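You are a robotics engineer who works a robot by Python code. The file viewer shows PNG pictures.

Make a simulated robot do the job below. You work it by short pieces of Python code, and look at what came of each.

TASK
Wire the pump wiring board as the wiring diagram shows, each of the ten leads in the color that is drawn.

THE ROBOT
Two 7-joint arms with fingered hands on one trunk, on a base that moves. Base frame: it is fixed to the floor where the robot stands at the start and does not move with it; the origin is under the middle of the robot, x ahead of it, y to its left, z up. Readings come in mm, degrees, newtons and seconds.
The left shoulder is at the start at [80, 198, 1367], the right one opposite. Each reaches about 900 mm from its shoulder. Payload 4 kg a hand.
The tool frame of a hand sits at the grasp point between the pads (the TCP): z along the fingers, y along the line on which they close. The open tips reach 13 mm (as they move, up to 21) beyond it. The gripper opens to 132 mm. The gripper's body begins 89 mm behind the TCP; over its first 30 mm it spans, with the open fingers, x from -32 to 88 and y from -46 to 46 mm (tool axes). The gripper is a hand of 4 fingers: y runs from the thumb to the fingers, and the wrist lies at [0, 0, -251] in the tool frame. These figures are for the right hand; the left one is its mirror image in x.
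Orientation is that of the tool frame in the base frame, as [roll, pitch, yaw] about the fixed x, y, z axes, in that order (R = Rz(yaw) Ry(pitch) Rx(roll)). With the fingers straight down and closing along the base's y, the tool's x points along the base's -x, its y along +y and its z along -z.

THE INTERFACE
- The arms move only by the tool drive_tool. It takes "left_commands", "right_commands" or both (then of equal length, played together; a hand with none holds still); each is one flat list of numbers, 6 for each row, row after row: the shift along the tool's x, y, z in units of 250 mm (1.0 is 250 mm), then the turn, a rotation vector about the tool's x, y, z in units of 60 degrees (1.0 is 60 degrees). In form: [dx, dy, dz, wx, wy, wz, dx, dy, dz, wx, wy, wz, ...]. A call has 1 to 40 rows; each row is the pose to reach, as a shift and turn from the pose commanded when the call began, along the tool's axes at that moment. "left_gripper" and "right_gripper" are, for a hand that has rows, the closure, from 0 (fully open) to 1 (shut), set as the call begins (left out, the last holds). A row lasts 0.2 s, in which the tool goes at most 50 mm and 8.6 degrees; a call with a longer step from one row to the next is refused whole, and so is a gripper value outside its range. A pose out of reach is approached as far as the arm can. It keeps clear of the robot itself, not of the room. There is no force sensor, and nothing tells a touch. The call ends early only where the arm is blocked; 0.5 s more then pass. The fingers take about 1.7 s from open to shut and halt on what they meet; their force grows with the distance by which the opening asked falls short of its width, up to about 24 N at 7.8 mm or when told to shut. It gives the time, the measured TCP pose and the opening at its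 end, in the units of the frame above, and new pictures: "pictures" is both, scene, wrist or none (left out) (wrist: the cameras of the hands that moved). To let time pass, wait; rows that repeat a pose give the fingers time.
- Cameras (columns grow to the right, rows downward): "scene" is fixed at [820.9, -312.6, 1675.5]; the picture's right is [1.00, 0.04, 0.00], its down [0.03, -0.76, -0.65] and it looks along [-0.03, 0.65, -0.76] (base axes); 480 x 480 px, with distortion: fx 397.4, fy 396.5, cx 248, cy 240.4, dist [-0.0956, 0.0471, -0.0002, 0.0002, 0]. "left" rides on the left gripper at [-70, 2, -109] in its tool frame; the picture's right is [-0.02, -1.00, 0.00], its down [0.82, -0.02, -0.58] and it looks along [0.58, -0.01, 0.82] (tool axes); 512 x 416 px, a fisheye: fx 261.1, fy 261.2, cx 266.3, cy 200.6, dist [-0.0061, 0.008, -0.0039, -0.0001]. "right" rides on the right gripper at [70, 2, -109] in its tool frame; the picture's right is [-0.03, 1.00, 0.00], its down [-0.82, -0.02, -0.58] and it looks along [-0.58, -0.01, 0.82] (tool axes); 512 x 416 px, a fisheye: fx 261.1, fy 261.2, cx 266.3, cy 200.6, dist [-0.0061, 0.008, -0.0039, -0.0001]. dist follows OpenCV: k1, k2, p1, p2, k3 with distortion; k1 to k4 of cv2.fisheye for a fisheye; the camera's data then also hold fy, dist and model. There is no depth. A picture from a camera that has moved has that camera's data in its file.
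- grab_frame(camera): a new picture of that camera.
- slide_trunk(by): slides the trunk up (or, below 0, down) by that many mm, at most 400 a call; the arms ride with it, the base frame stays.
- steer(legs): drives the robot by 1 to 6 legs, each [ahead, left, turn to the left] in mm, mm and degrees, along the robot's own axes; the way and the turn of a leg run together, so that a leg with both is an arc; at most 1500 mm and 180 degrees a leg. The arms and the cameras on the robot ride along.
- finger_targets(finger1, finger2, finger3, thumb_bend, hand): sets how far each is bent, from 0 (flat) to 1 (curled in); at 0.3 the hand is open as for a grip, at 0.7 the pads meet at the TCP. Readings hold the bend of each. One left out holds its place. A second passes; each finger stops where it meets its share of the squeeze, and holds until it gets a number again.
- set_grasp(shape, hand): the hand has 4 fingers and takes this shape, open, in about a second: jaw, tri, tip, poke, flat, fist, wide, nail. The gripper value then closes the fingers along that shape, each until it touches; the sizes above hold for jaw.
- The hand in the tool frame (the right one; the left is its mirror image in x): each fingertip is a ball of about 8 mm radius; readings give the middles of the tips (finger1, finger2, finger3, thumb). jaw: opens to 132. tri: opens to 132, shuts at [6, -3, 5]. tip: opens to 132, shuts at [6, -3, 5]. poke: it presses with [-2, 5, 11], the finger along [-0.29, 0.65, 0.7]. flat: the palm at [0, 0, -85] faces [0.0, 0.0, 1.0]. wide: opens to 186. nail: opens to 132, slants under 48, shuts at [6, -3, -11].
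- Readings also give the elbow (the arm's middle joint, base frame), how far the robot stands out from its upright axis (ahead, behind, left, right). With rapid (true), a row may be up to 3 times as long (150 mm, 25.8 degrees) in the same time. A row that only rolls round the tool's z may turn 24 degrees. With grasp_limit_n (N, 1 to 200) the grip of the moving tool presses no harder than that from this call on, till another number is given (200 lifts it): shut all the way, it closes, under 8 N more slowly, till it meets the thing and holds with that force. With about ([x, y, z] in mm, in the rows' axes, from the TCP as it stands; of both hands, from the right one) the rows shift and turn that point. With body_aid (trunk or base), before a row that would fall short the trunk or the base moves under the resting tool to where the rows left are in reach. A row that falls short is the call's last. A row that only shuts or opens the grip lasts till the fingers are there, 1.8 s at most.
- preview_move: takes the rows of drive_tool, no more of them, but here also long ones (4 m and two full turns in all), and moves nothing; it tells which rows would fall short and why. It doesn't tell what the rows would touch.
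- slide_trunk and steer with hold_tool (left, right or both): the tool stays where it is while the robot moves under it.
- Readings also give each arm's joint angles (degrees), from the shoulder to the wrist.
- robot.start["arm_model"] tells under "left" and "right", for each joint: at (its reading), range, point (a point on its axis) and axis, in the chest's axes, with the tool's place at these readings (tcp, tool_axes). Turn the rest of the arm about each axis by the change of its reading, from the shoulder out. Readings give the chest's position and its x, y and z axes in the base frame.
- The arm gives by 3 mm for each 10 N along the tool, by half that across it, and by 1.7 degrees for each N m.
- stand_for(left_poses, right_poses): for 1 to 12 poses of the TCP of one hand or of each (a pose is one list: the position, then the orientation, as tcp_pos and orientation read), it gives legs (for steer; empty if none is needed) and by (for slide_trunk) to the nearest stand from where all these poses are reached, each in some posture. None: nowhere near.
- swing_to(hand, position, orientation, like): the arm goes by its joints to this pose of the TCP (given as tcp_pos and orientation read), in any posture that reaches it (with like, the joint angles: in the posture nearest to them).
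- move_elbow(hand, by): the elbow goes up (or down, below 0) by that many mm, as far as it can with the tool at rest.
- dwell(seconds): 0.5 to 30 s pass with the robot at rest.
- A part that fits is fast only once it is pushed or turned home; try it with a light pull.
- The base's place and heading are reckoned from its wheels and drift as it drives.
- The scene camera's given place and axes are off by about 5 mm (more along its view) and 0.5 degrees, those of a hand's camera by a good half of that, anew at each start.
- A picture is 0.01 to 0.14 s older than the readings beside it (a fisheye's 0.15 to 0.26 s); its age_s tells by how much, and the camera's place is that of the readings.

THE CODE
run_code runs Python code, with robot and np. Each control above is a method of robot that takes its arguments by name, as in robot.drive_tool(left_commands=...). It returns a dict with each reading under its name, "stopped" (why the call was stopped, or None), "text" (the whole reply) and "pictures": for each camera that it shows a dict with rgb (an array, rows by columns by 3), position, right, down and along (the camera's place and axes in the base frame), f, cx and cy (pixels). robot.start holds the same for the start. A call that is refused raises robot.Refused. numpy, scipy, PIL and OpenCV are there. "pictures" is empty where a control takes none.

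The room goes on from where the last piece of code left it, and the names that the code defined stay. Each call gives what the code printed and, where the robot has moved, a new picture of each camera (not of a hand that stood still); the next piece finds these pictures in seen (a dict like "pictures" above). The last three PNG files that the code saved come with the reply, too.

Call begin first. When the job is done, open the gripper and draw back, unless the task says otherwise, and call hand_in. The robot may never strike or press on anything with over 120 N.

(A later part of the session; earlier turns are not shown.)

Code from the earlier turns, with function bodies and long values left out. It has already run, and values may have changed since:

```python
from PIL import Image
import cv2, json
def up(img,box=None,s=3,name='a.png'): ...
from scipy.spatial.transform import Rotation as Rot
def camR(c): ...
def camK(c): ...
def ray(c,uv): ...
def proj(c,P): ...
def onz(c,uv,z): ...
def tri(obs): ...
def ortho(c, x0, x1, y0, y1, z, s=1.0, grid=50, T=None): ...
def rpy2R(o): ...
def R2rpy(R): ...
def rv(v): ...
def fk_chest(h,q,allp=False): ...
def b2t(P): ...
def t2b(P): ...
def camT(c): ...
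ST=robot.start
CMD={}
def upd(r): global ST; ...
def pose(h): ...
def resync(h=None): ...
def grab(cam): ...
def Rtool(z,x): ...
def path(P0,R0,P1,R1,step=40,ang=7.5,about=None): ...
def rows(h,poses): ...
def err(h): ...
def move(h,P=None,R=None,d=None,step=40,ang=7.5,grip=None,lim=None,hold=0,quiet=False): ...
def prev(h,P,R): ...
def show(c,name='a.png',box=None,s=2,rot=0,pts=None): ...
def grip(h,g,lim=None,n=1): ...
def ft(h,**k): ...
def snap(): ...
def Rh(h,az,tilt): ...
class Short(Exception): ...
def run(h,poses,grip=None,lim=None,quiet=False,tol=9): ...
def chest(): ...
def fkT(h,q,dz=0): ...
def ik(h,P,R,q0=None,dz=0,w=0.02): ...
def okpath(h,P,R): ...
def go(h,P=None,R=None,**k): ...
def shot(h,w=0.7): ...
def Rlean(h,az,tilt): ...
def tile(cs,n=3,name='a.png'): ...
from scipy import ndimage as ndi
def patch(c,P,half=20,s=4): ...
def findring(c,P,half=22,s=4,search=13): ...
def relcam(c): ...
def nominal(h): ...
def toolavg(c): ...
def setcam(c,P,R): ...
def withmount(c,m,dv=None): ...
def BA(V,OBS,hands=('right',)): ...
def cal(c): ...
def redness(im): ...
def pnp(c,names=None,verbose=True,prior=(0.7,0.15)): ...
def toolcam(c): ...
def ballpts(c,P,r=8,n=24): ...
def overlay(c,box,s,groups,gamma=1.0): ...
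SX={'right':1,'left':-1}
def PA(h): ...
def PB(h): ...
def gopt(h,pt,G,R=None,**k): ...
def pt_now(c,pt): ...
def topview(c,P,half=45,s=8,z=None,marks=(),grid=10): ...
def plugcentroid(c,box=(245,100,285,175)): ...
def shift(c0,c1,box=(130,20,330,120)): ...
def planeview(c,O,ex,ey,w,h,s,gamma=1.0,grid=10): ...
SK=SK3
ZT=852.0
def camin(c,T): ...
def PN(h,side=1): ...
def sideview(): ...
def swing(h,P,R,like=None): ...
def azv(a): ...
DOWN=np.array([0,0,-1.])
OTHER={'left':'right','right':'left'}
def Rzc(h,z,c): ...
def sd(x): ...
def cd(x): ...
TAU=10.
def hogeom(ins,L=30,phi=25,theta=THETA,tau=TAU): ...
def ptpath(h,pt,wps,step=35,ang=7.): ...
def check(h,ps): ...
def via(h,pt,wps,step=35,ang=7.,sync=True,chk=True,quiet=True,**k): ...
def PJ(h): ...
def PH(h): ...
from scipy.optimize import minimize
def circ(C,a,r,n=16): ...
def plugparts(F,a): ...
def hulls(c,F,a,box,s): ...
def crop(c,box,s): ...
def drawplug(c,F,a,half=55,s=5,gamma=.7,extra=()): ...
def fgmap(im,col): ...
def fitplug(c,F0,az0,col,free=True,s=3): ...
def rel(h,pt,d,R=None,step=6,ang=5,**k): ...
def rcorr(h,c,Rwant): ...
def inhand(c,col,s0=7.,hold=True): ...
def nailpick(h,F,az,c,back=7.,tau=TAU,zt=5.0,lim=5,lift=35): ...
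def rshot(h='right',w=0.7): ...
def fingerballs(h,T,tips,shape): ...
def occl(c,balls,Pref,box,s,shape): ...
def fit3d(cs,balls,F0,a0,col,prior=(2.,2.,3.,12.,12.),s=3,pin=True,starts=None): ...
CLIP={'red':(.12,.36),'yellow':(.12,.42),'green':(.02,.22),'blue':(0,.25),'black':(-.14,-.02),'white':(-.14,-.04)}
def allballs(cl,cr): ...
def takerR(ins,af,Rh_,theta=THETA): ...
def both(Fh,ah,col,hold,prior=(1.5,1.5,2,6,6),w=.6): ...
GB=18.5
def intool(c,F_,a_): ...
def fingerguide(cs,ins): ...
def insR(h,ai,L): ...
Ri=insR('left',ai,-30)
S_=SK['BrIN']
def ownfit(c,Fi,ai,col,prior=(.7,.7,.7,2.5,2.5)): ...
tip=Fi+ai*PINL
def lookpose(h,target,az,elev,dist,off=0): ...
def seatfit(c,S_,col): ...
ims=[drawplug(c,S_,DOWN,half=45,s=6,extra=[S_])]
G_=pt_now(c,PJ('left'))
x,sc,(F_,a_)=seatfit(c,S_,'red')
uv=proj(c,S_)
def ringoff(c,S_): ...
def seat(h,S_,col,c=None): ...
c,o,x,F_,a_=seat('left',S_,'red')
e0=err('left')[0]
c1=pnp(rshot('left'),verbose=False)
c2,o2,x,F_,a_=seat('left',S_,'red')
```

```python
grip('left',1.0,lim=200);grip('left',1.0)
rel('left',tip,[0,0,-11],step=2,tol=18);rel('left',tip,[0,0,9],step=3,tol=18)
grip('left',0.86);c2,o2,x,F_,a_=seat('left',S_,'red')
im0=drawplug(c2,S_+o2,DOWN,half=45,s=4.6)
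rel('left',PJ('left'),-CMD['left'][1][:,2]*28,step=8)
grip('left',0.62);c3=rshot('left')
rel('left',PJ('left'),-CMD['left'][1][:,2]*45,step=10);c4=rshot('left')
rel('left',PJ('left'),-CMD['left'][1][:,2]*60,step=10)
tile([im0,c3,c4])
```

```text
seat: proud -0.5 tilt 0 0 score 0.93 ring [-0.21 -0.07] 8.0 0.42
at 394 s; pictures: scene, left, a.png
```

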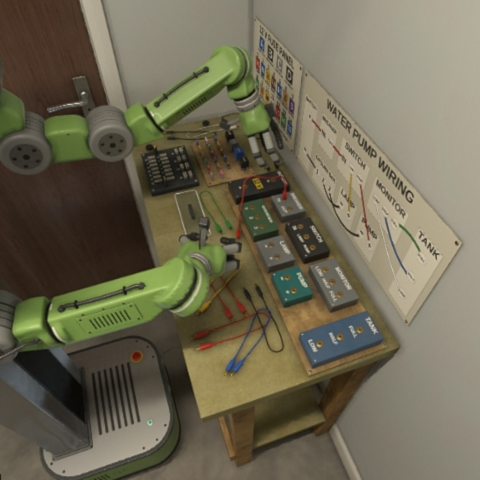

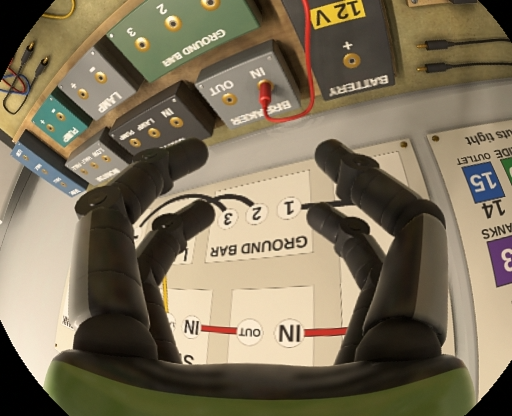

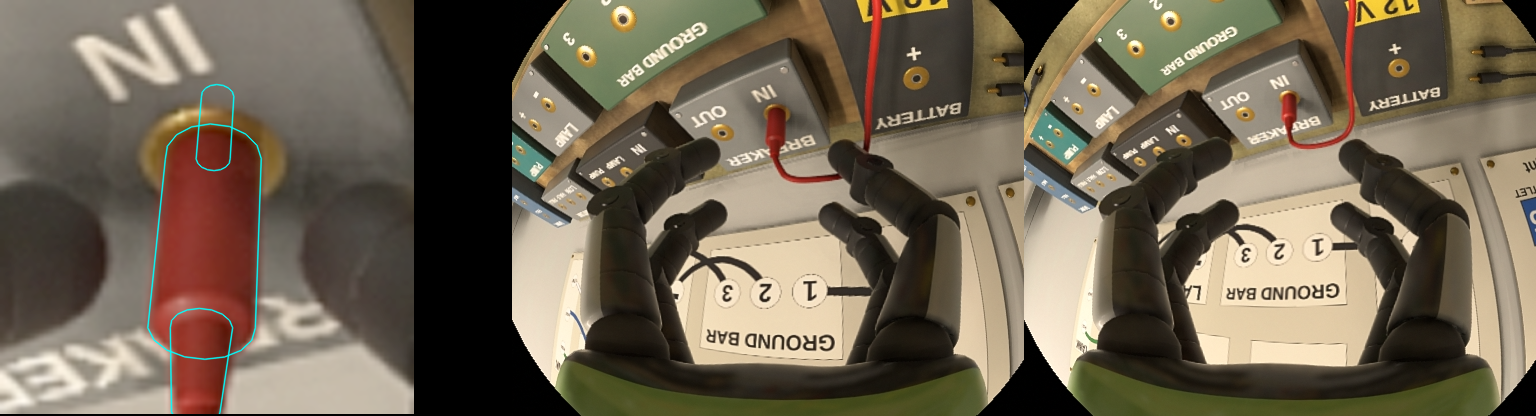

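```python
DONE={'BrIN':'red'}
def localballs(h):
    s=SX[h];b=fingerballs(h,(np.zeros(3),np.eye(3)),np.array(ST[h+'_fingertips']),ST[h+'_shape'])[::2]
    body=[[x*s,y,z,22] for x in(-13,13) for y in(-24,0,24) for z in(-107,-130)]+[[0,0,-155,40],[0,0,-190,40],[0,0,-225,48],[0,0,-255,55],[-42*s,0,-112,16],[76*s,0,-117,17],[50*s,0,-115,10],[60*s,0,-140,10]]
    return np.r_[b,np.array(body,float)]
BOXES=[((0,465),(0,1030),852),((238,440),(5,625),862),((248,425),(15,615),892),((20,215),(645,905),895),((240,385),(640,905),905),((85,162),(445,645),860),((115,135),(515,590),878)]
def envclear(B):
    P,r=B[:,:3],B[:,3];best=[(np.min(470-P[:,0]-r),'wall'),(np.min(1030-P[:,1]-r),'leftwall')]
    for i,(n_,u_,z) in enumerate(BOXES):
        d=np.c_[np.maximum(np.maximum(n_[0]-P[:,0],P[:,0]-n_[1]),0),np.maximum(np.maximum(u_[0]-P[:,1],P[:,1]-u_[1]),0),np.maximum(P[:,2]-z,0)]
        best.append((np.min(np.linalg.norm(d,axis=1)-r),'box%d'%i))
    for k in DONE:
        S=SK[k];d=np.c_[P[:,0]-S[0],P[:,1]-S[1],np.maximum(P[:,2]-S[2]-30,0)];best.append((np.min(np.linalg.norm(d,axis=1)-r-5),k))
    return min(best)
def clear(h,ps):
    L=localballs(h);o=OTHER[h];Po,Ro_=pose(o);Lo=localballs(o);Bo=np.c_[Lo[:,:3]@Ro_.T+Po,Lo[:,3]];we=(1e9,'');wh=1e9
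    for P,R in ps:
        B=np.c_[L[:,:3]@R.T+P,L[:,3]];we=min(we,envclear(B))
        wh=min(wh,(np.linalg.norm(B[:,None,:3]-Bo[None,:,:3],axis=2)-B[:,None,3]-Bo[None,:,3]).min())
    return we,wh
def via(h,pt,wps,step=35,ang=7.,sync=True,chk=True,quiet=True,me=4,mh=8,**k):
    if sync: resync(h)
    ps=ptpath(h,np.array(pt,float),wps,step,ang)
    we,wh=clear(h,ps)
    if we[0]<me or wh<mh: print('CLEARANCE',h,we,wh);raise Short()
    if chk and not check(h,ps): raise Short()
    return run(h,ps,quiet=quiet,**k)
def camaz(h):
    R=pose(h)[1];c=R[:,0]*SX[h];z=R[:,2]
    # azimuth of the camera side once the hand is stood upright
    ax=np.cross(z,DOWN);s_=np.linalg.norm(ax)
    if s_>1e-6: c=rv(ax/s_*np.arctan2(s_,z@DOWN))@c
    return np.degrees(np.arctan2(c[1],c[0]))
def unw(h,az):
    "camera azimuth in the wrist's range, which is cut on the wall side"
    return (az+25)%360-25 if h=='right' else -((-az+25)%360-25)
def yaws(h,az1,tilt=-10):
    a0,a1=unw(h,camaz(h)),unw(h,az1);n=int(abs(a1-a0)//70)+1
    return [Rh(h,a0+(a1-a0)*k/n,tilt) for k in range(1,n)]
def goto(h,pt,G,R,azc,step=30,ang=7.,**k):
    "move the point to G while yawing the right way round; azc: final azimuth of the camera side"
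    P0,R0=pose(h);G0=P0+R0@pt;ys=yaws(h,azc);n=len(ys)+1;G=np.array(G,float)
    return via(h,pt,[(G0+(G-G0)*(i+1)/n,r) for i,r in enumerate(ys)]+[(G,R)],step,ang,**k)
PARK={'left':np.array([130,620,1060.]),'right':np.array([130,110,1060.])}
def park(h,G=None):
    az=-SX[h]*(180-20);goto(h,PJ(h),PARK[h] if G is None else G,Rh(h,az,-20),az)
park('left')
goto('right',PH('right'),[170,390,990],Rh('right',50,-10),50)
c=rshot();Image.fromarray(topview(c,[190,420],100,4,grid=20)).save('a.png')
```

```text
at 400 s; pictures: scene, right, left, a.png
```

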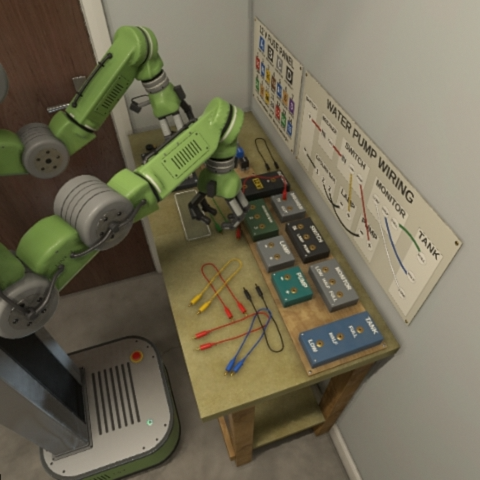

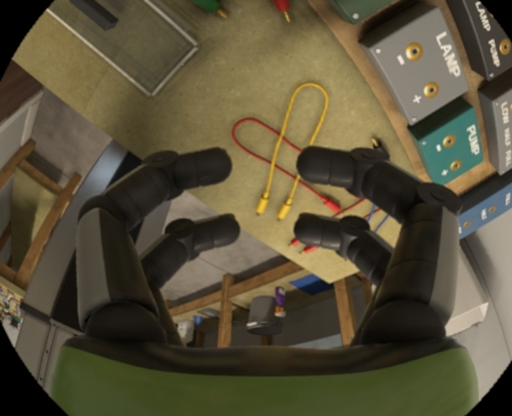

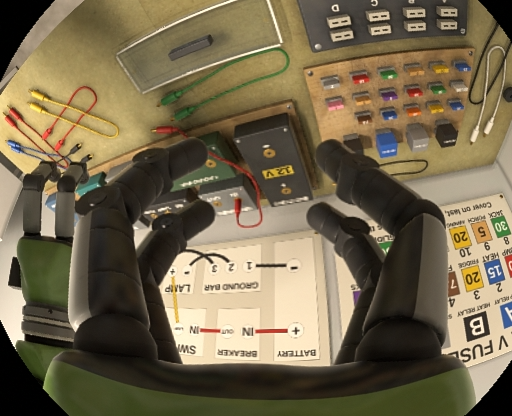

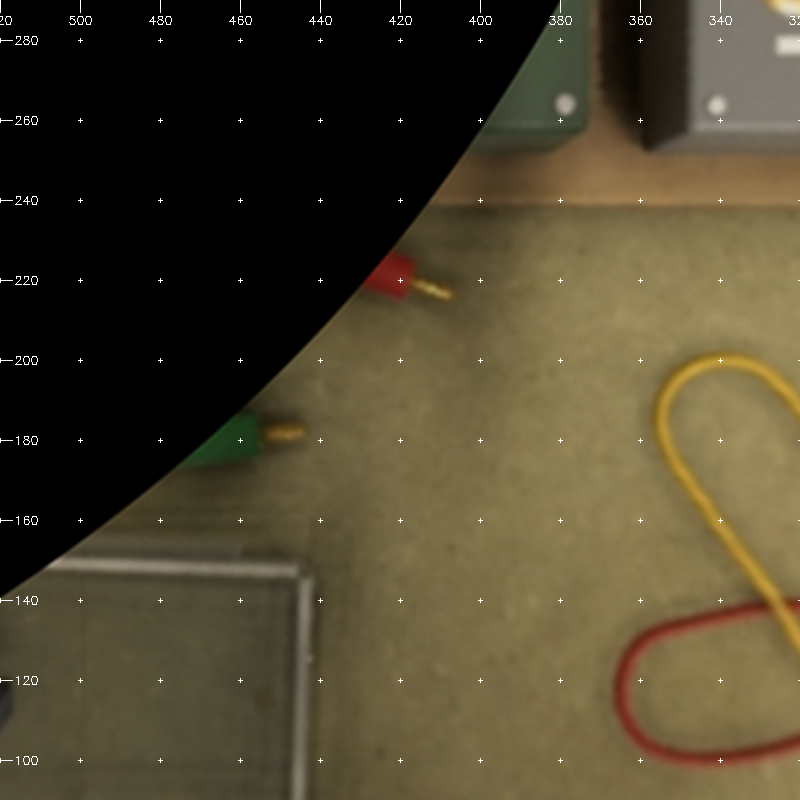

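```python
goto('right',PH('right'),[200,400,950],Rh('right',170,-10),170)
c1=pnp(rshot());
goto('right',PH('right'),[190,480,950],Rh('right',170,-10),170)
c2=pnp(rshot())
tile([topview(c1,[250,460],80,4.5,grid=20),topview(c2,[250,460],80,4.5,grid=20)])
```

```text
pnp ['B-', 'G3', 'L-'] [ 0.07 -0.14 -0.1  -0.01  0.   -0.1 ] res 0.26
pnp ['G1', 'G2', 'L-'] [ 1.26 -0.25  0.65 -0.14 -0.06  0.16] res 0.26
at 406 s; pictures: scene, right, a.png
```

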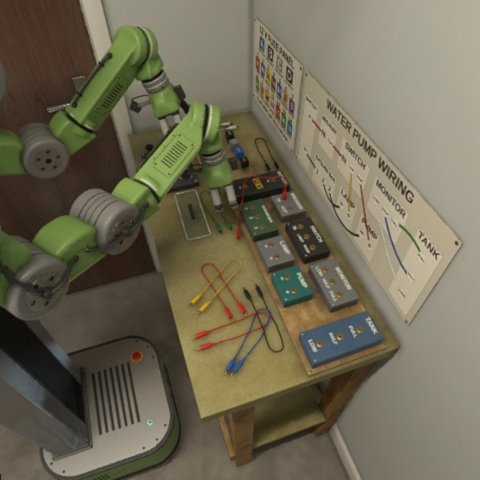

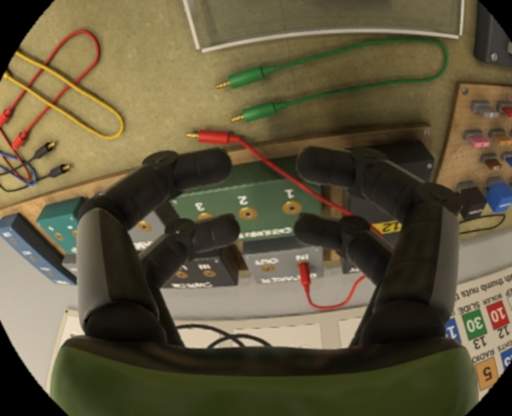

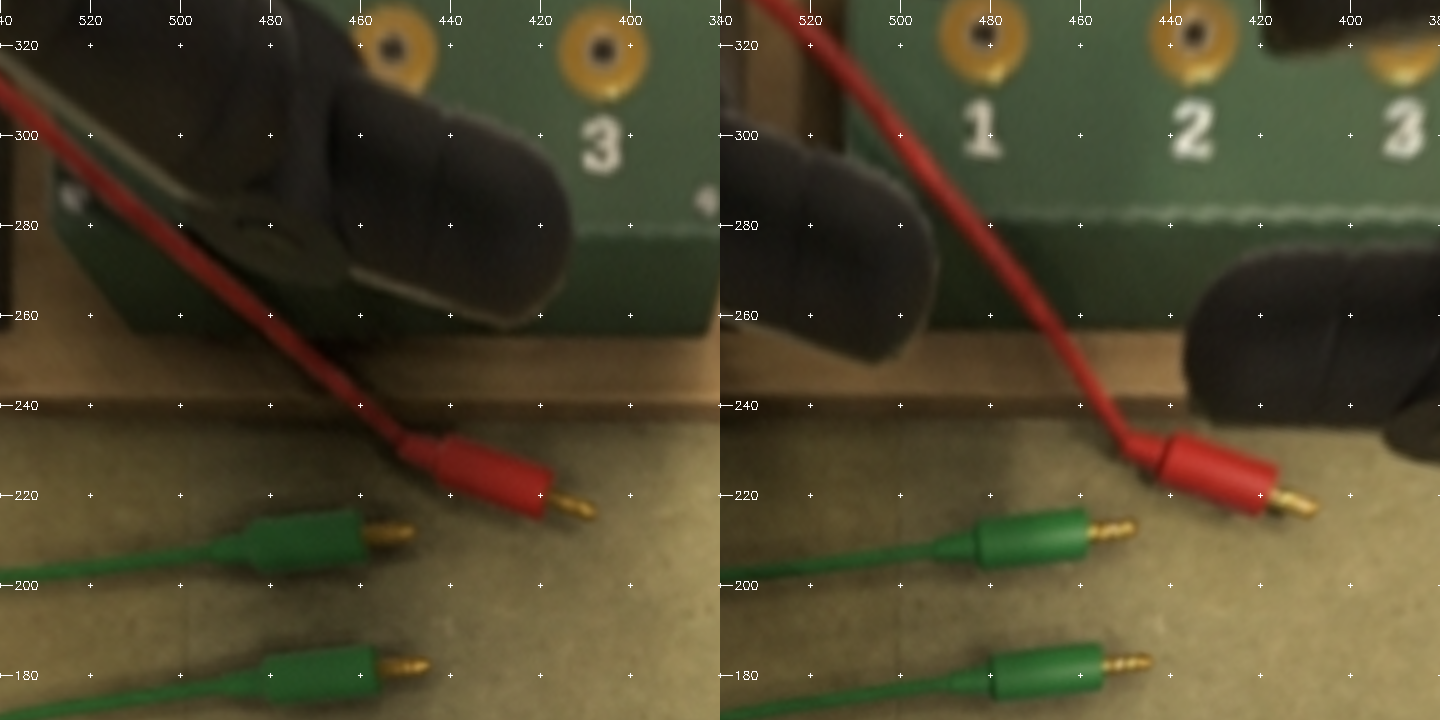

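```python
def fgs(c,col,sig=.8):
    v=np.clip(fgmap(c['rgb'],col),CLIP[col][0]*.6,CLIP[col][1]);return ndi.gaussian_filter((v-v.min())/(v.max()-v.min()),sig)
def slicefit(cs,col,O,e1,e2,r1,r2):
    A,B=np.meshgrid(np.arange(*r1,.5),np.arange(*r2,.5));P=np.array(O,float)+A.reshape(-1,1)*np.array(e1)+B.reshape(-1,1)*np.array(e2)
    s=1
    for c in cs:
        uv=proj(c,P);s=s*ndi.map_coordinates(fgs(c,col),[uv[:,1],uv[:,0]],order=1)
    w=np.clip(s-s.max()*.7,0,None);return (P*w[:,None]).sum(0)/w.sum(),round(s.max(),2)
for u in (460,470,480,490,500,510,520):
    print(slicefit([c1,c2],'red',[0,u,0],[1,0,0],[0,0,1],(225,320),(853,960)))
```

```text
(array([236.33, 460.  , 868.55]), np.float32(0.96))
(array([240.82, 470.  , 879.94]), np.float32(0.99))
(array([246.49, 480.  , 887.87]), np.float32(0.97))
(array([251.96, 490.  , 894.23]), np.float32(0.91))
(array([258.22, 500.  , 901.72]), np.float32(0.82))
(array([264.25, 510.  , 907.54]), np.float32(0.99))
(array([273.45, 520.  , 906.07]), np.float32(0.65))
at 406 s; pictures: none, as the robot has not moved
```

```python
Gc=np.array([261.,505,904.5]);Rc=Rlean('right',58,28)
upd(robot.set_grasp(shape='jaw',hand='right'));grip('right',0.84,lim=200)
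goto('right',PJ('right'),Gc-Rc[:,2]*50,Rc,238)
via('right',PJ('right'),[(Gc-Rc[:,2]*20,Rc)],step=10)
c3=pnp(rshot())
dc=np.array([.47,.75,.47]);e1=Rc[:,1];e2=Rc[:,2]
Gc,sc=slicefit([c1,c2,c3],'red',Gc,e1,e2,(-10,10),(-12,12));print(Gc,sc)
Gc2,sc=slicefit([c1,c2,c3],'red',Gc-Rc[:,0]*36,e1,e2,(-15,15),(-20,20));print(Rc.T@(Gc2-Gc),sc)
rel('right',PJ('right'),Gc+Rc[:,2]*1.5-pt_now(c3,PJ('right')),step=5)
c4=rshot();print(pt_now(c4,PJ('right'))-Gc)
grip('right',1.0,lim=10);grip('right',1.0);print(ST['right_fingertips'])
rel('right',PJ('right'),[-8,-5,30],step=6);c5=rshot()
tile([c3,c4,c5])
```

```text
pnp ['BrOUT', 'G1', 'G2', 'G3'] [-0.01  0.21  0.41 -0.05 -0.05 -0.04] res 0.17
[262.   504.77 903.87] 0.81
[-36.    13.   -17.07] 0.0
[-0.44 -1.22 -1.61]
[[18.0, 10.9, 5.6], [-17.6, 9.3, 7.0], [-17.9, -7.5, 6.5], [17.3, -4.6, 4.7]]
at 420 s; pictures: scene, right, a.png
```

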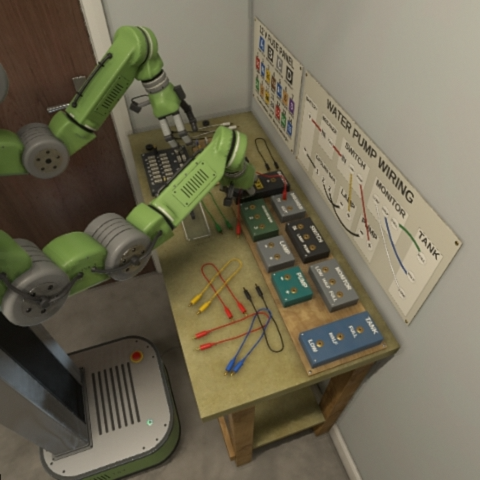

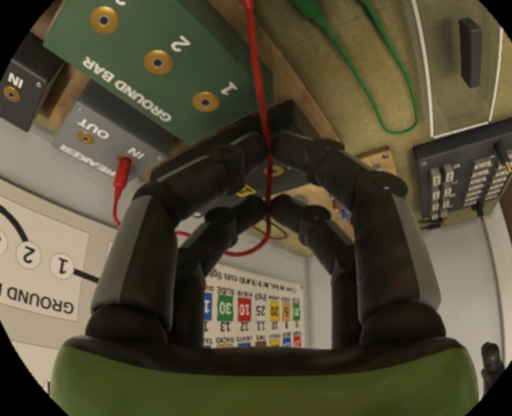

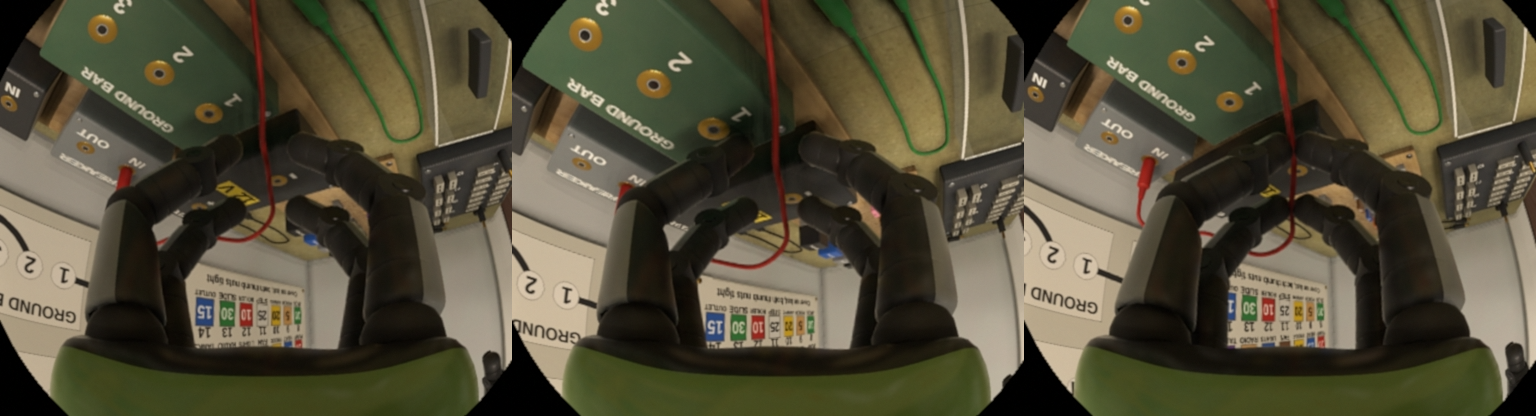

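```python
rel('right',PJ('right'),[-52,-42,0],step=8)
rel('right',PJ('right'),[0,0,-40],step=8)
grip('right',0.7,lim=200)
rel('right',PJ('right'),-CMD['right'][1][:,2]*70,step=10)
goto('right',PJ('right'),[170,390,960],Rh('right',180,-5),180)
c=rshot();Image.fromarray(topview(c,[170,400],90,4,grid=20)).save('a.png')
```

```text
at 430 s; pictures: scene, right, a.png
```

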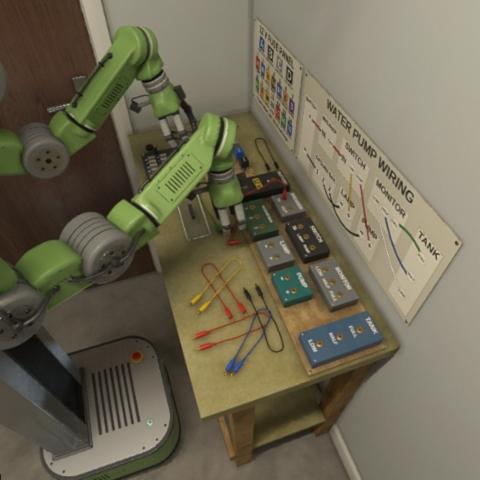

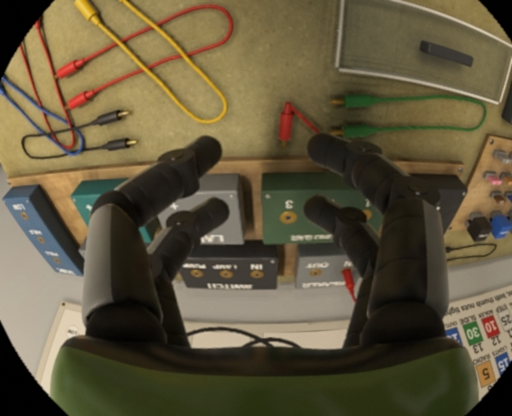

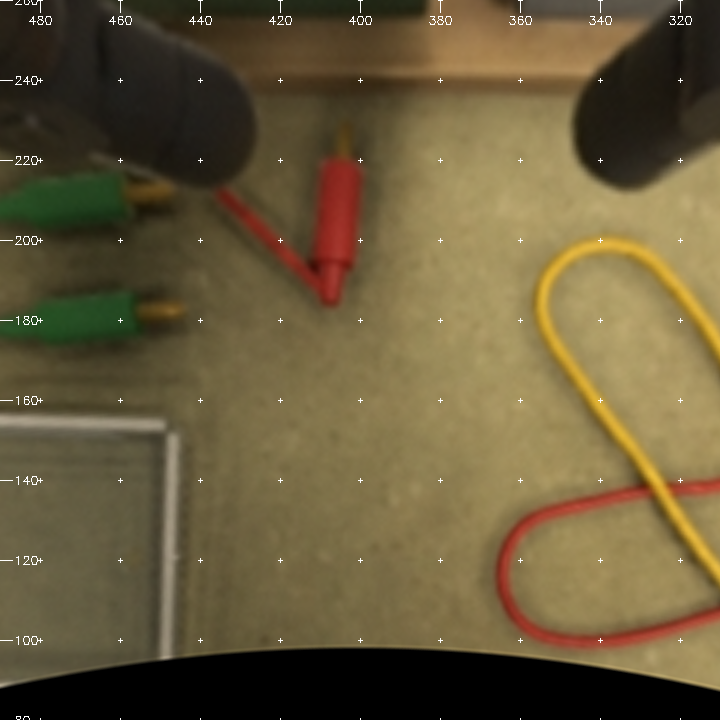

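```python
grip('right',0.3)
c1=pnp(rshot(),verbose=False)
goto('right',PJ('right'),[150,470,960],Rh('right',180,-5),180);c2=pnp(rshot(),verbose=False)
goto('right',PJ('right'),[210,440,960],Rh('right',200,-5),200);c3=pnp(rshot(),verbose=False)
def trace(cs,col,P0,d0,n=12,st=8.):
    maps=[fgs(c,col) for c in cs];P=np.array(P0,float);d=np.array(d0,float);d/=np.linalg.norm(d);out=[P]
    for i in range(n):
        e1=np.cross(d,[0,0,1.]) if abs(d[2])<.95 else np.cross(d,[1.,0,0]);e1/=np.linalg.norm(e1);e2=np.cross(d,e1);r=8 if i==0 else 4.5
        A,B=np.meshgrid(np.arange(-r,r+.1,.4),np.arange(-r,r+.1,.4));Q=P+d*st+A.reshape(-1,1)*e1+B.reshape(-1,1)*e2
        s=1
        for c,m_ in zip(cs,maps):
            uv=proj(c,Q);s=s*(0.15+ndi.map_coordinates(m_,[uv[:,1],uv[:,0]],order=1))
        s=s*np.exp(-(A.ravel()**2+B.ravel()**2)/(2*(r*1.2)**2))
        w=np.clip(s-s.max()*.75,0,None);Pn=(Q*w[:,None]).sum(0)/w.sum();dn=(Pn-P)/np.linalg.norm(Pn-P)
        d=dn if i==0 else (dn+d*.5)/np.linalg.norm(dn+d*.5);P=P+dn*st;out.append(P)
    return np.array(out)
T=trace([c1,c2,c3],'red',[185,407.5,857.5],[.5,.7,.5],16);print(T)
def dots(c,T,box=None,s=2):
    uv=proj(c,T);m_=uv.mean(0);box=np.r_[m_-120,m_+120].round().astype(int);box[2:]=box[:2]+240;im=crop(c,box,s).copy()
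    for q in uv: cv2.circle(im,tuple(((q-box[:2]+.5)*s).astype(int).tolist()),1,(0,255,255),-1)
    return im
tile([dots(c,T) for c in (c1,c2,c3)])
```

```text
[[185.   407.5  857.5 ]
 [190.54 411.01 862.08]
 [196.01 410.38 867.89]
 [201.78 408.25 873.01]
 [207.49 407.18 878.51]
 [210.44 406.53 885.92]
 [213.74 406.96 893.19]
 [216.84 407.03 900.56]
 [218.7  407.18 908.34]
 [220.99 407.29 916.01]
 [221.28 407.49 924.  ]
 [222.24 407.66 931.94]
 [223.49 407.27 939.83]
 [226.96 405.74 946.88]
 [229.57 404.64 954.36]
 [232.21 403.58 961.84]
 [235.17 402.72 969.22]]
at 435 s; pictures: scene, right, a.png
```

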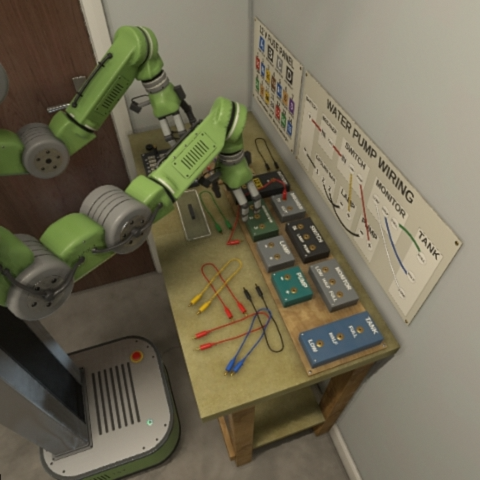

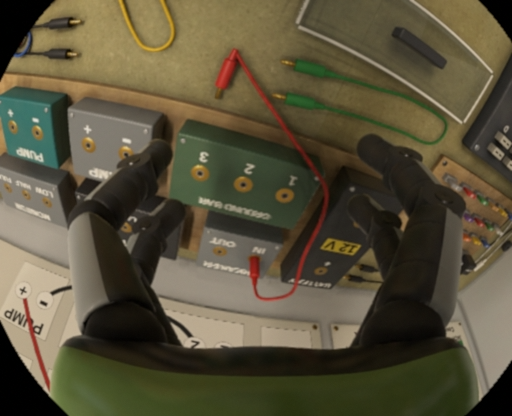

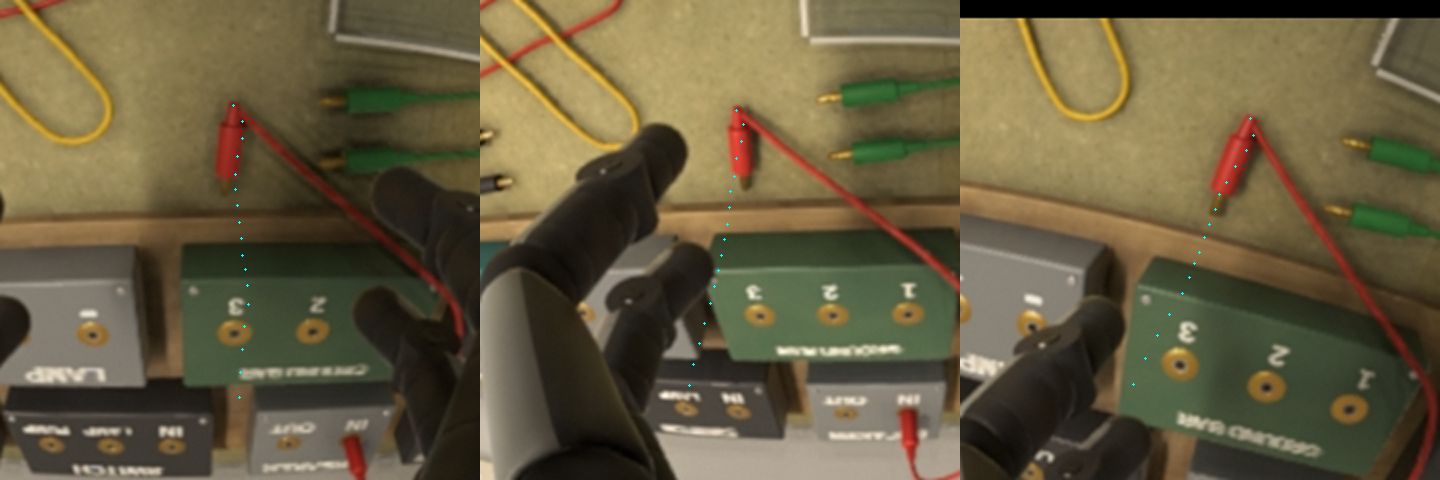

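```python
P0,sc=slicefit([c1,c2,c3],'red',[0,428,0],[1,0,0],[0,0,1],(185,230),(853,890));print(P0,sc)
T=trace([c1,c2,c3],'red',P0,P0-[185,407.5,857.5],14);print(T)
tile([dots(c,T) for c in (c1,c2,c3)])
```

```text
[203.72 428.   862.11] 0.54
[[203.72 428.   862.11]
 [208.63 434.02 864.01]
 [213.33 440.16 866.09]
 [217.85 446.38 868.28]
 [222.3  452.64 870.54]
 [226.78 458.86 872.83]
 [231.32 465.13 874.84]
 [235.58 471.43 877.32]
 [239.93 477.72 879.67]
 [243.81 484.22 882.26]
 [247.79 490.4  885.42]
 [251.51 496.58 888.87]
 [254.41 502.48 893.43]
 [257.88 507.78 898.32]
 [262.56 510.89 904.01]]
at 435 s; pictures: a.png
```

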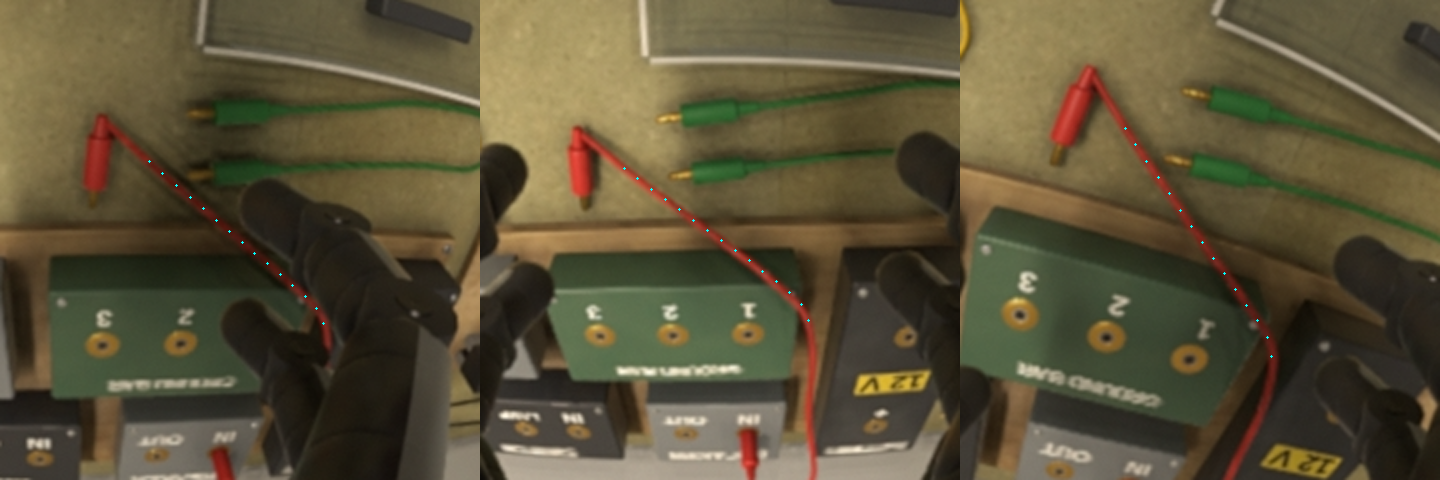

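```python
F,az,sc=fitplug(c3,np.array([218,404]),-4,'red');print(F,az,sc)
def PF(h): return np.array([-18.*SX[h],0,3.5])
def cage(h,F,az,pt,R,azc,col,back=12.,g0=0.85,lim=4):
    if ST[h+'_shape']!='jaw': upd(robot.set_grasp(shape='jaw',hand=h))
    grip(h,g0,lim=200)
    G=F-azv(az)*back;G[2]=ZT+10.6
    goto(h,pt,G+[0,0,70],R,azc);via(h,pt,[(G+[0,0,22],R)],step=15,me=0)
    c=rshot(h,.5);rel(h,pt,G+[0,0,6]-pt_now(c,pt),rcorr(h,c,R),step=6)
    c=rshot(h,.5);rel(h,pt,G-pt_now(c,pt),step=3)
    grip(h,1.0,lim=lim);grip(h,1.0);c=rshot(h,.5);print('cage',pt_now(c,pt)-G,ST[h+'_fingertips']);return c
c4=cage('right',F,az,PF('right'),Rh('right',az+180,15),az+180,'red')
pt=PF('right');P0,R0=CMD['right'];G0=P0+R0@pt
via('right',pt,[(G0+[-30,-15,0.5],Rh('right',az+180-20,15)),(G0+[-48,-20,.5],Rh('right',az+180-70,15)),(G0+[-55,-30,.5],Rh('right',az+180-120,15))],step=8,ang=5,sync=False,me=-3)
c5=rshot();print(ST['right_fingertips']);tile([c4,c5])
```

```text
[217.73 404.73 857.35] -6.148855863622143 0.8553406066285886
cage [ 0.56  0.94 -0.09] [[18.0, 6.0, 6.9], [-18.2, 9.7, 5.5], [-18.1, -10.9, 5.2], [17.3, -6.2, 6.2]]
[[18.0, 6.0, 6.9], [-18.1, 6.7, 5.1], [-17.7, -7.7, 4.0], [17.3, -6.2, 6.2]]
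at 451 s; pictures: scene, right, a.png
```

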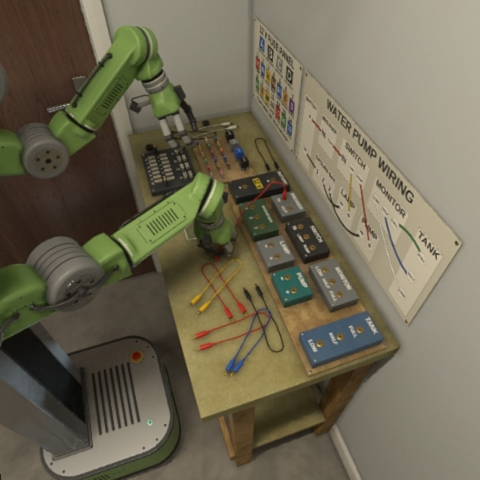

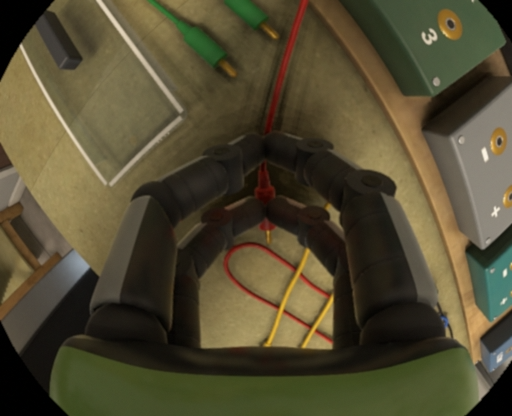

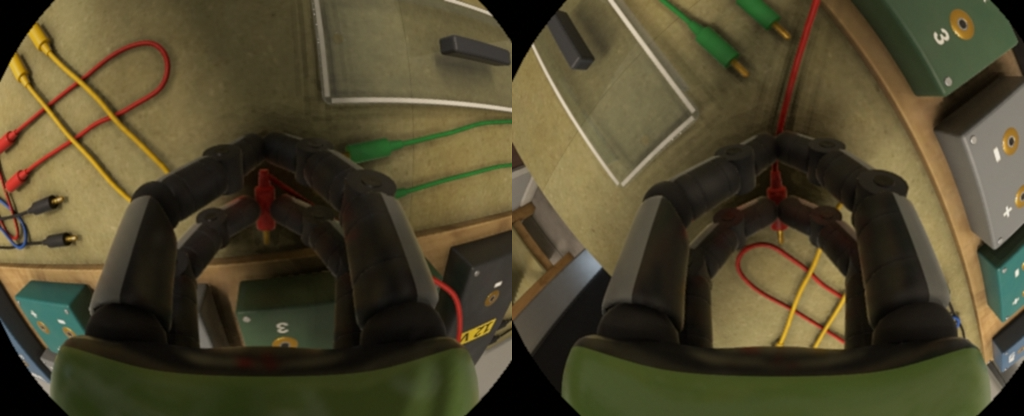

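```python
grip('right',0.85,lim=200);rel('right',pt,[0,0,45],step=10)
def hover(h,F0,az0,col,gap=0.845):
    if ST[h+'_shape']!='nail': upd(robot.set_grasp(shape='nail',hand=h))
    grip(h,gap,lim=200);R=Rlean(h,az0,TAU);G=np.r_[np.array(F0[:2])-azv(az0)[:2]*7,ZT+36]
    P0,R0=pose(h)
    if np.linalg.norm((P0+R0@PH(h)-G)[:2])>25 or np.degrees(np.linalg.norm(Rot.from_matrix(R@R0.T).as_rotvec()))>40:
        zs=max((P0+R0@PH(h))[2],ZT+110)
        via(h,PH(h),[(np.r_[(P0+R0@PH(h))[:2],zs],None)],me=-5);goto(h,PH(h),np.r_[G[:2],ZT+110],R,az0+180)
    via(h,PH(h),[(G,R)],step=20)
    c=rshot(h);F,az,sc=fitplug(c,np.array(F0),az0,col);print('plug',F,round(az,1),round(sc,2));return c,F,az,sc
c,F,az,sc=hover('right',[144,366],234,'red')
assert sc>0.75
c1,c2=nailpick('right',F,az,c)
tc,Ft,at=inhand(c2,'red')
tile([drawplug(c,F,azv(az),s=4),drawplug(c1,F,azv(az),s=4),drawplug(tc,Ft,at,s=4)])
```

```text
plug [161.29 379.11 857.35] 225.2 0.9
above [ 0.18 -2.17  0.9 ] down [ 0.35 -0.81 -0.57]
span 22.8 -> 20.4
at 468 s; pictures: scene, right, a.png
```

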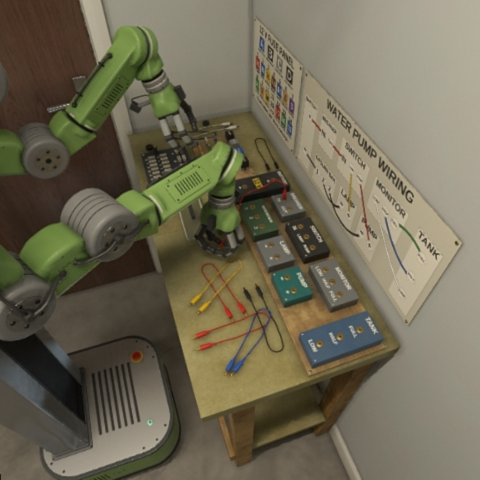

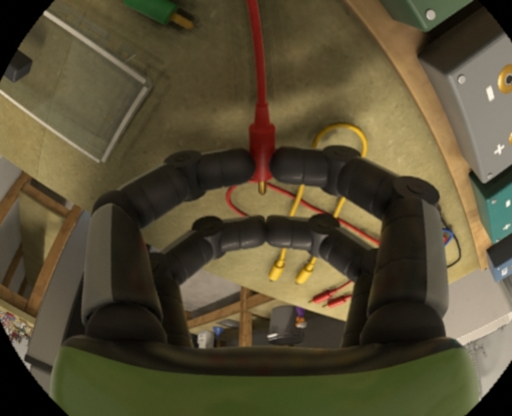

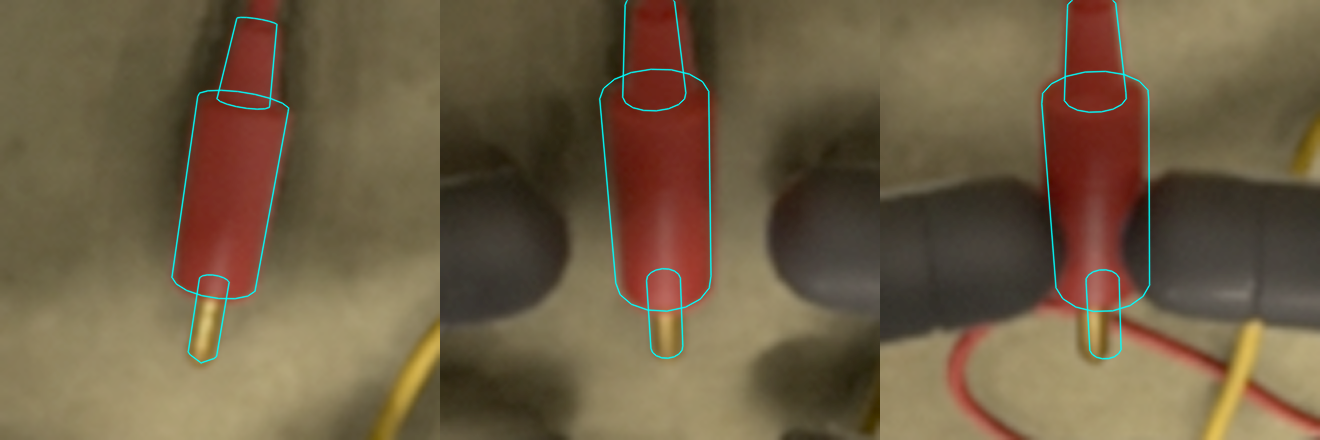

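```python
HS={}
def present(hold,G,col,L=30,phi=25):
    ins=OTHER[hold];a,w,p,Rt,Ro=hogeom(ins,L,phi);G=np.array(G,float);azc=SX[hold]*(90-L)
    P0,R0=pose(hold);G0=P0+R0@PH(hold)
    via(hold,PH(hold),[((G0+G)/2*[1,1,0]+[0,0,G[2]-30],None)],step=15)
    goto(hold,PH(hold),G,Rh(hold,azc,0),azc,step=18,ang=6);via(hold,PH(hold),[(G,Ro)],step=18,ang=6)
    if ST[ins+'_shape']!='jaw': upd(robot.set_grasp(shape='jaw',hand=ins))
    grip(ins,0.80,lim=200)
    goto(ins,PJ(ins),G-a*12-Rt[:,2]*95,Rt,SX[ins]*(180+L))
    Fh=np.array([10.2*SX[hold],-.8,-6.8]);ah=np.array([-SX[hold],0,.08]);ah/=np.linalg.norm(ah)
    cs,Ff,af,sc,Fh,ah=both(Fh,ah,col,hold,(2,2,2.5,9,9))
    HS.update(hold=hold,ins=ins,col=col,cs=cs,Ff=Ff,af=af,Fh=Fh,ah=ah,sc=sc,L=L);print('held',sc,Fh,ah)
    return [drawplug(cs[ins],Ff,af,half=45,s=4.6),drawplug(cs[hold],Ff,af,half=45,s=4.6)]
ims=present('right',[200,440,1000],'red');tile(ims)
```

```text
held [0.92 0.94] [10.73 -0.67 -6.92] [-1.    0.02 -0.04]
at 478 s; pictures: scene, right, left, a.png
```

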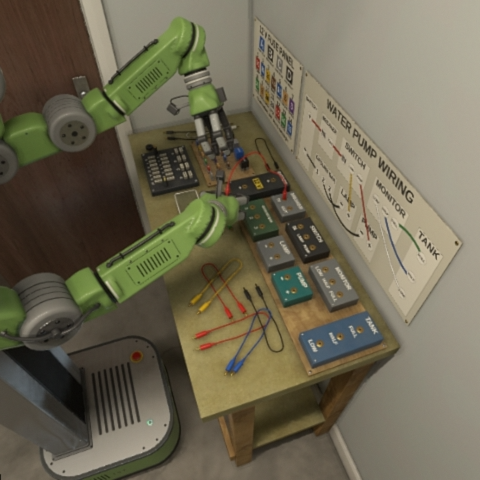

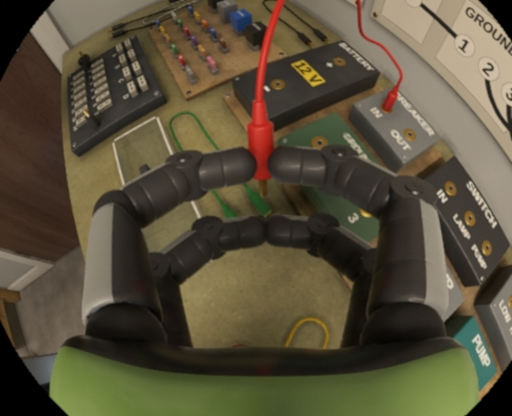

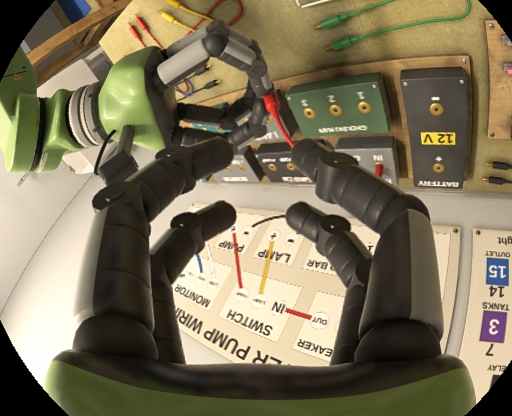

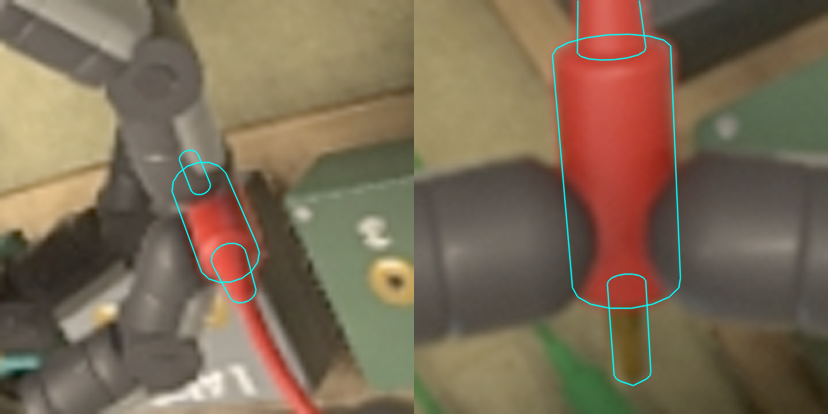

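```python
def take():
    hold,ins,col=HS['hold'],HS['ins'],HS['col'];cs,Ff,af,Fh,ah=[HS[k] for k in('cs','Ff','af','Fh','ah')]
    Rt2=takerR(ins,af,cs[hold]['T'][1]);Gt=Ff-af*GB;pt=PJ(ins)
    via(ins,pt,[(Gt-Rt2[:,2]*70,Rt2),(Gt-Rt2[:,2]*22,Rt2)],step=14,mh=2)
    cs,Ff,af,sc,Fh2,ah2=both(Fh,ah,col,hold,(1,1,1,4,4))
    if min(sc)>.6: Fh,ah=(Fh+Fh2)/2,(ah+ah2)/np.linalg.norm(ah+ah2)
    def plugw(): P,R=cs[hold]['T'];return P+R@Fh,R@ah
    Ff,af=plugw();e=Ff-af*GB-pt_now(cs[ins],pt);print('near',sc,Fh2,ah2,Rt2.T@e)
    rel(ins,pt,e-Rt2[:,2]*9,rcorr(ins,cs[ins],Rt2),step=6);rel(ins,pt,Rt2[:,2]*9,step=4)
    for it in range(3):
        cs={k:rshot(k,.5) for k in(ins,hold)};Ff,af=plugw();e=Ff-af*GB-pt_now(cs[ins],pt);print('at',Rt2.T@e)
        if np.abs(Rt2.T@e).max()<1.3: break
        rel(ins,pt,e*.75)
    im0=drawplug(cs[ins],Ff,af,half=45,s=4.6,extra=[pt_now(cs[ins],pt)])
    Ft2,at2=intool(cs[ins],Ff,af)
    F3,a3,sc=fit3d([cs[ins]],allballs(cs['left'],cs['right']),Ff,af,col,(1,1,1,3,3));d=F3-a3*GB-(Ff-af*GB);print('check',sc,Rt2.T@d)
    if np.linalg.norm(d)>3.5 or sc[0]<.5: tile([im0]);raise Short()
    grip(ins,1.0,lim=8);grip(ins,1.0);upd(robot.dwell(seconds=.5));t=ST[ins+'_fingertips'];span=t[0][1]-t[3][1];print('span',round(span,1))
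    if span<17.5: tile([im0]);raise Short()
    grip(hold,0.80,lim=200);rel(hold,PH(hold),-CMD[hold][1][:,2]*45+af*12,step=10)
    Ft2=Ft2*[1,0,1];cs,Ff,af,sc,Fi,ai=both(Ft2,at2,col,ins)
    print('taken',sc,Fi,ai,'offset',round((Fi-ai*(Fi[2]-3.5)/ai[2])[0]*SX[ins]-18,1),'grasp from front',round((Fi-pt)@ai,1))
    HS.update(Fi=Fi,ai=ai,sc=sc)
    return [im0,drawplug(cs[ins],Ff,af,half=45,s=4.6),drawplug(cs[hold],Ff,af,half=45,s=4.6)]
tile(take())
```

```text
near [0.8  0.73] [12.75 -0.66 -5.15] [-1.    0.02 -0.02] [ 1.49 -1.46 19.1 ]
at [-0.6   0.94 -0.03]
check [0.77] [ 0.99 -0.73 -0.84]
span 23.5
taken [0.83 0.59] [-26.21  -0.04  20.75] [-0.46 -0.06  0.89] offset -0.7 grasp from front 19.1
at 492 s; pictures: scene, right, left, a.png
```

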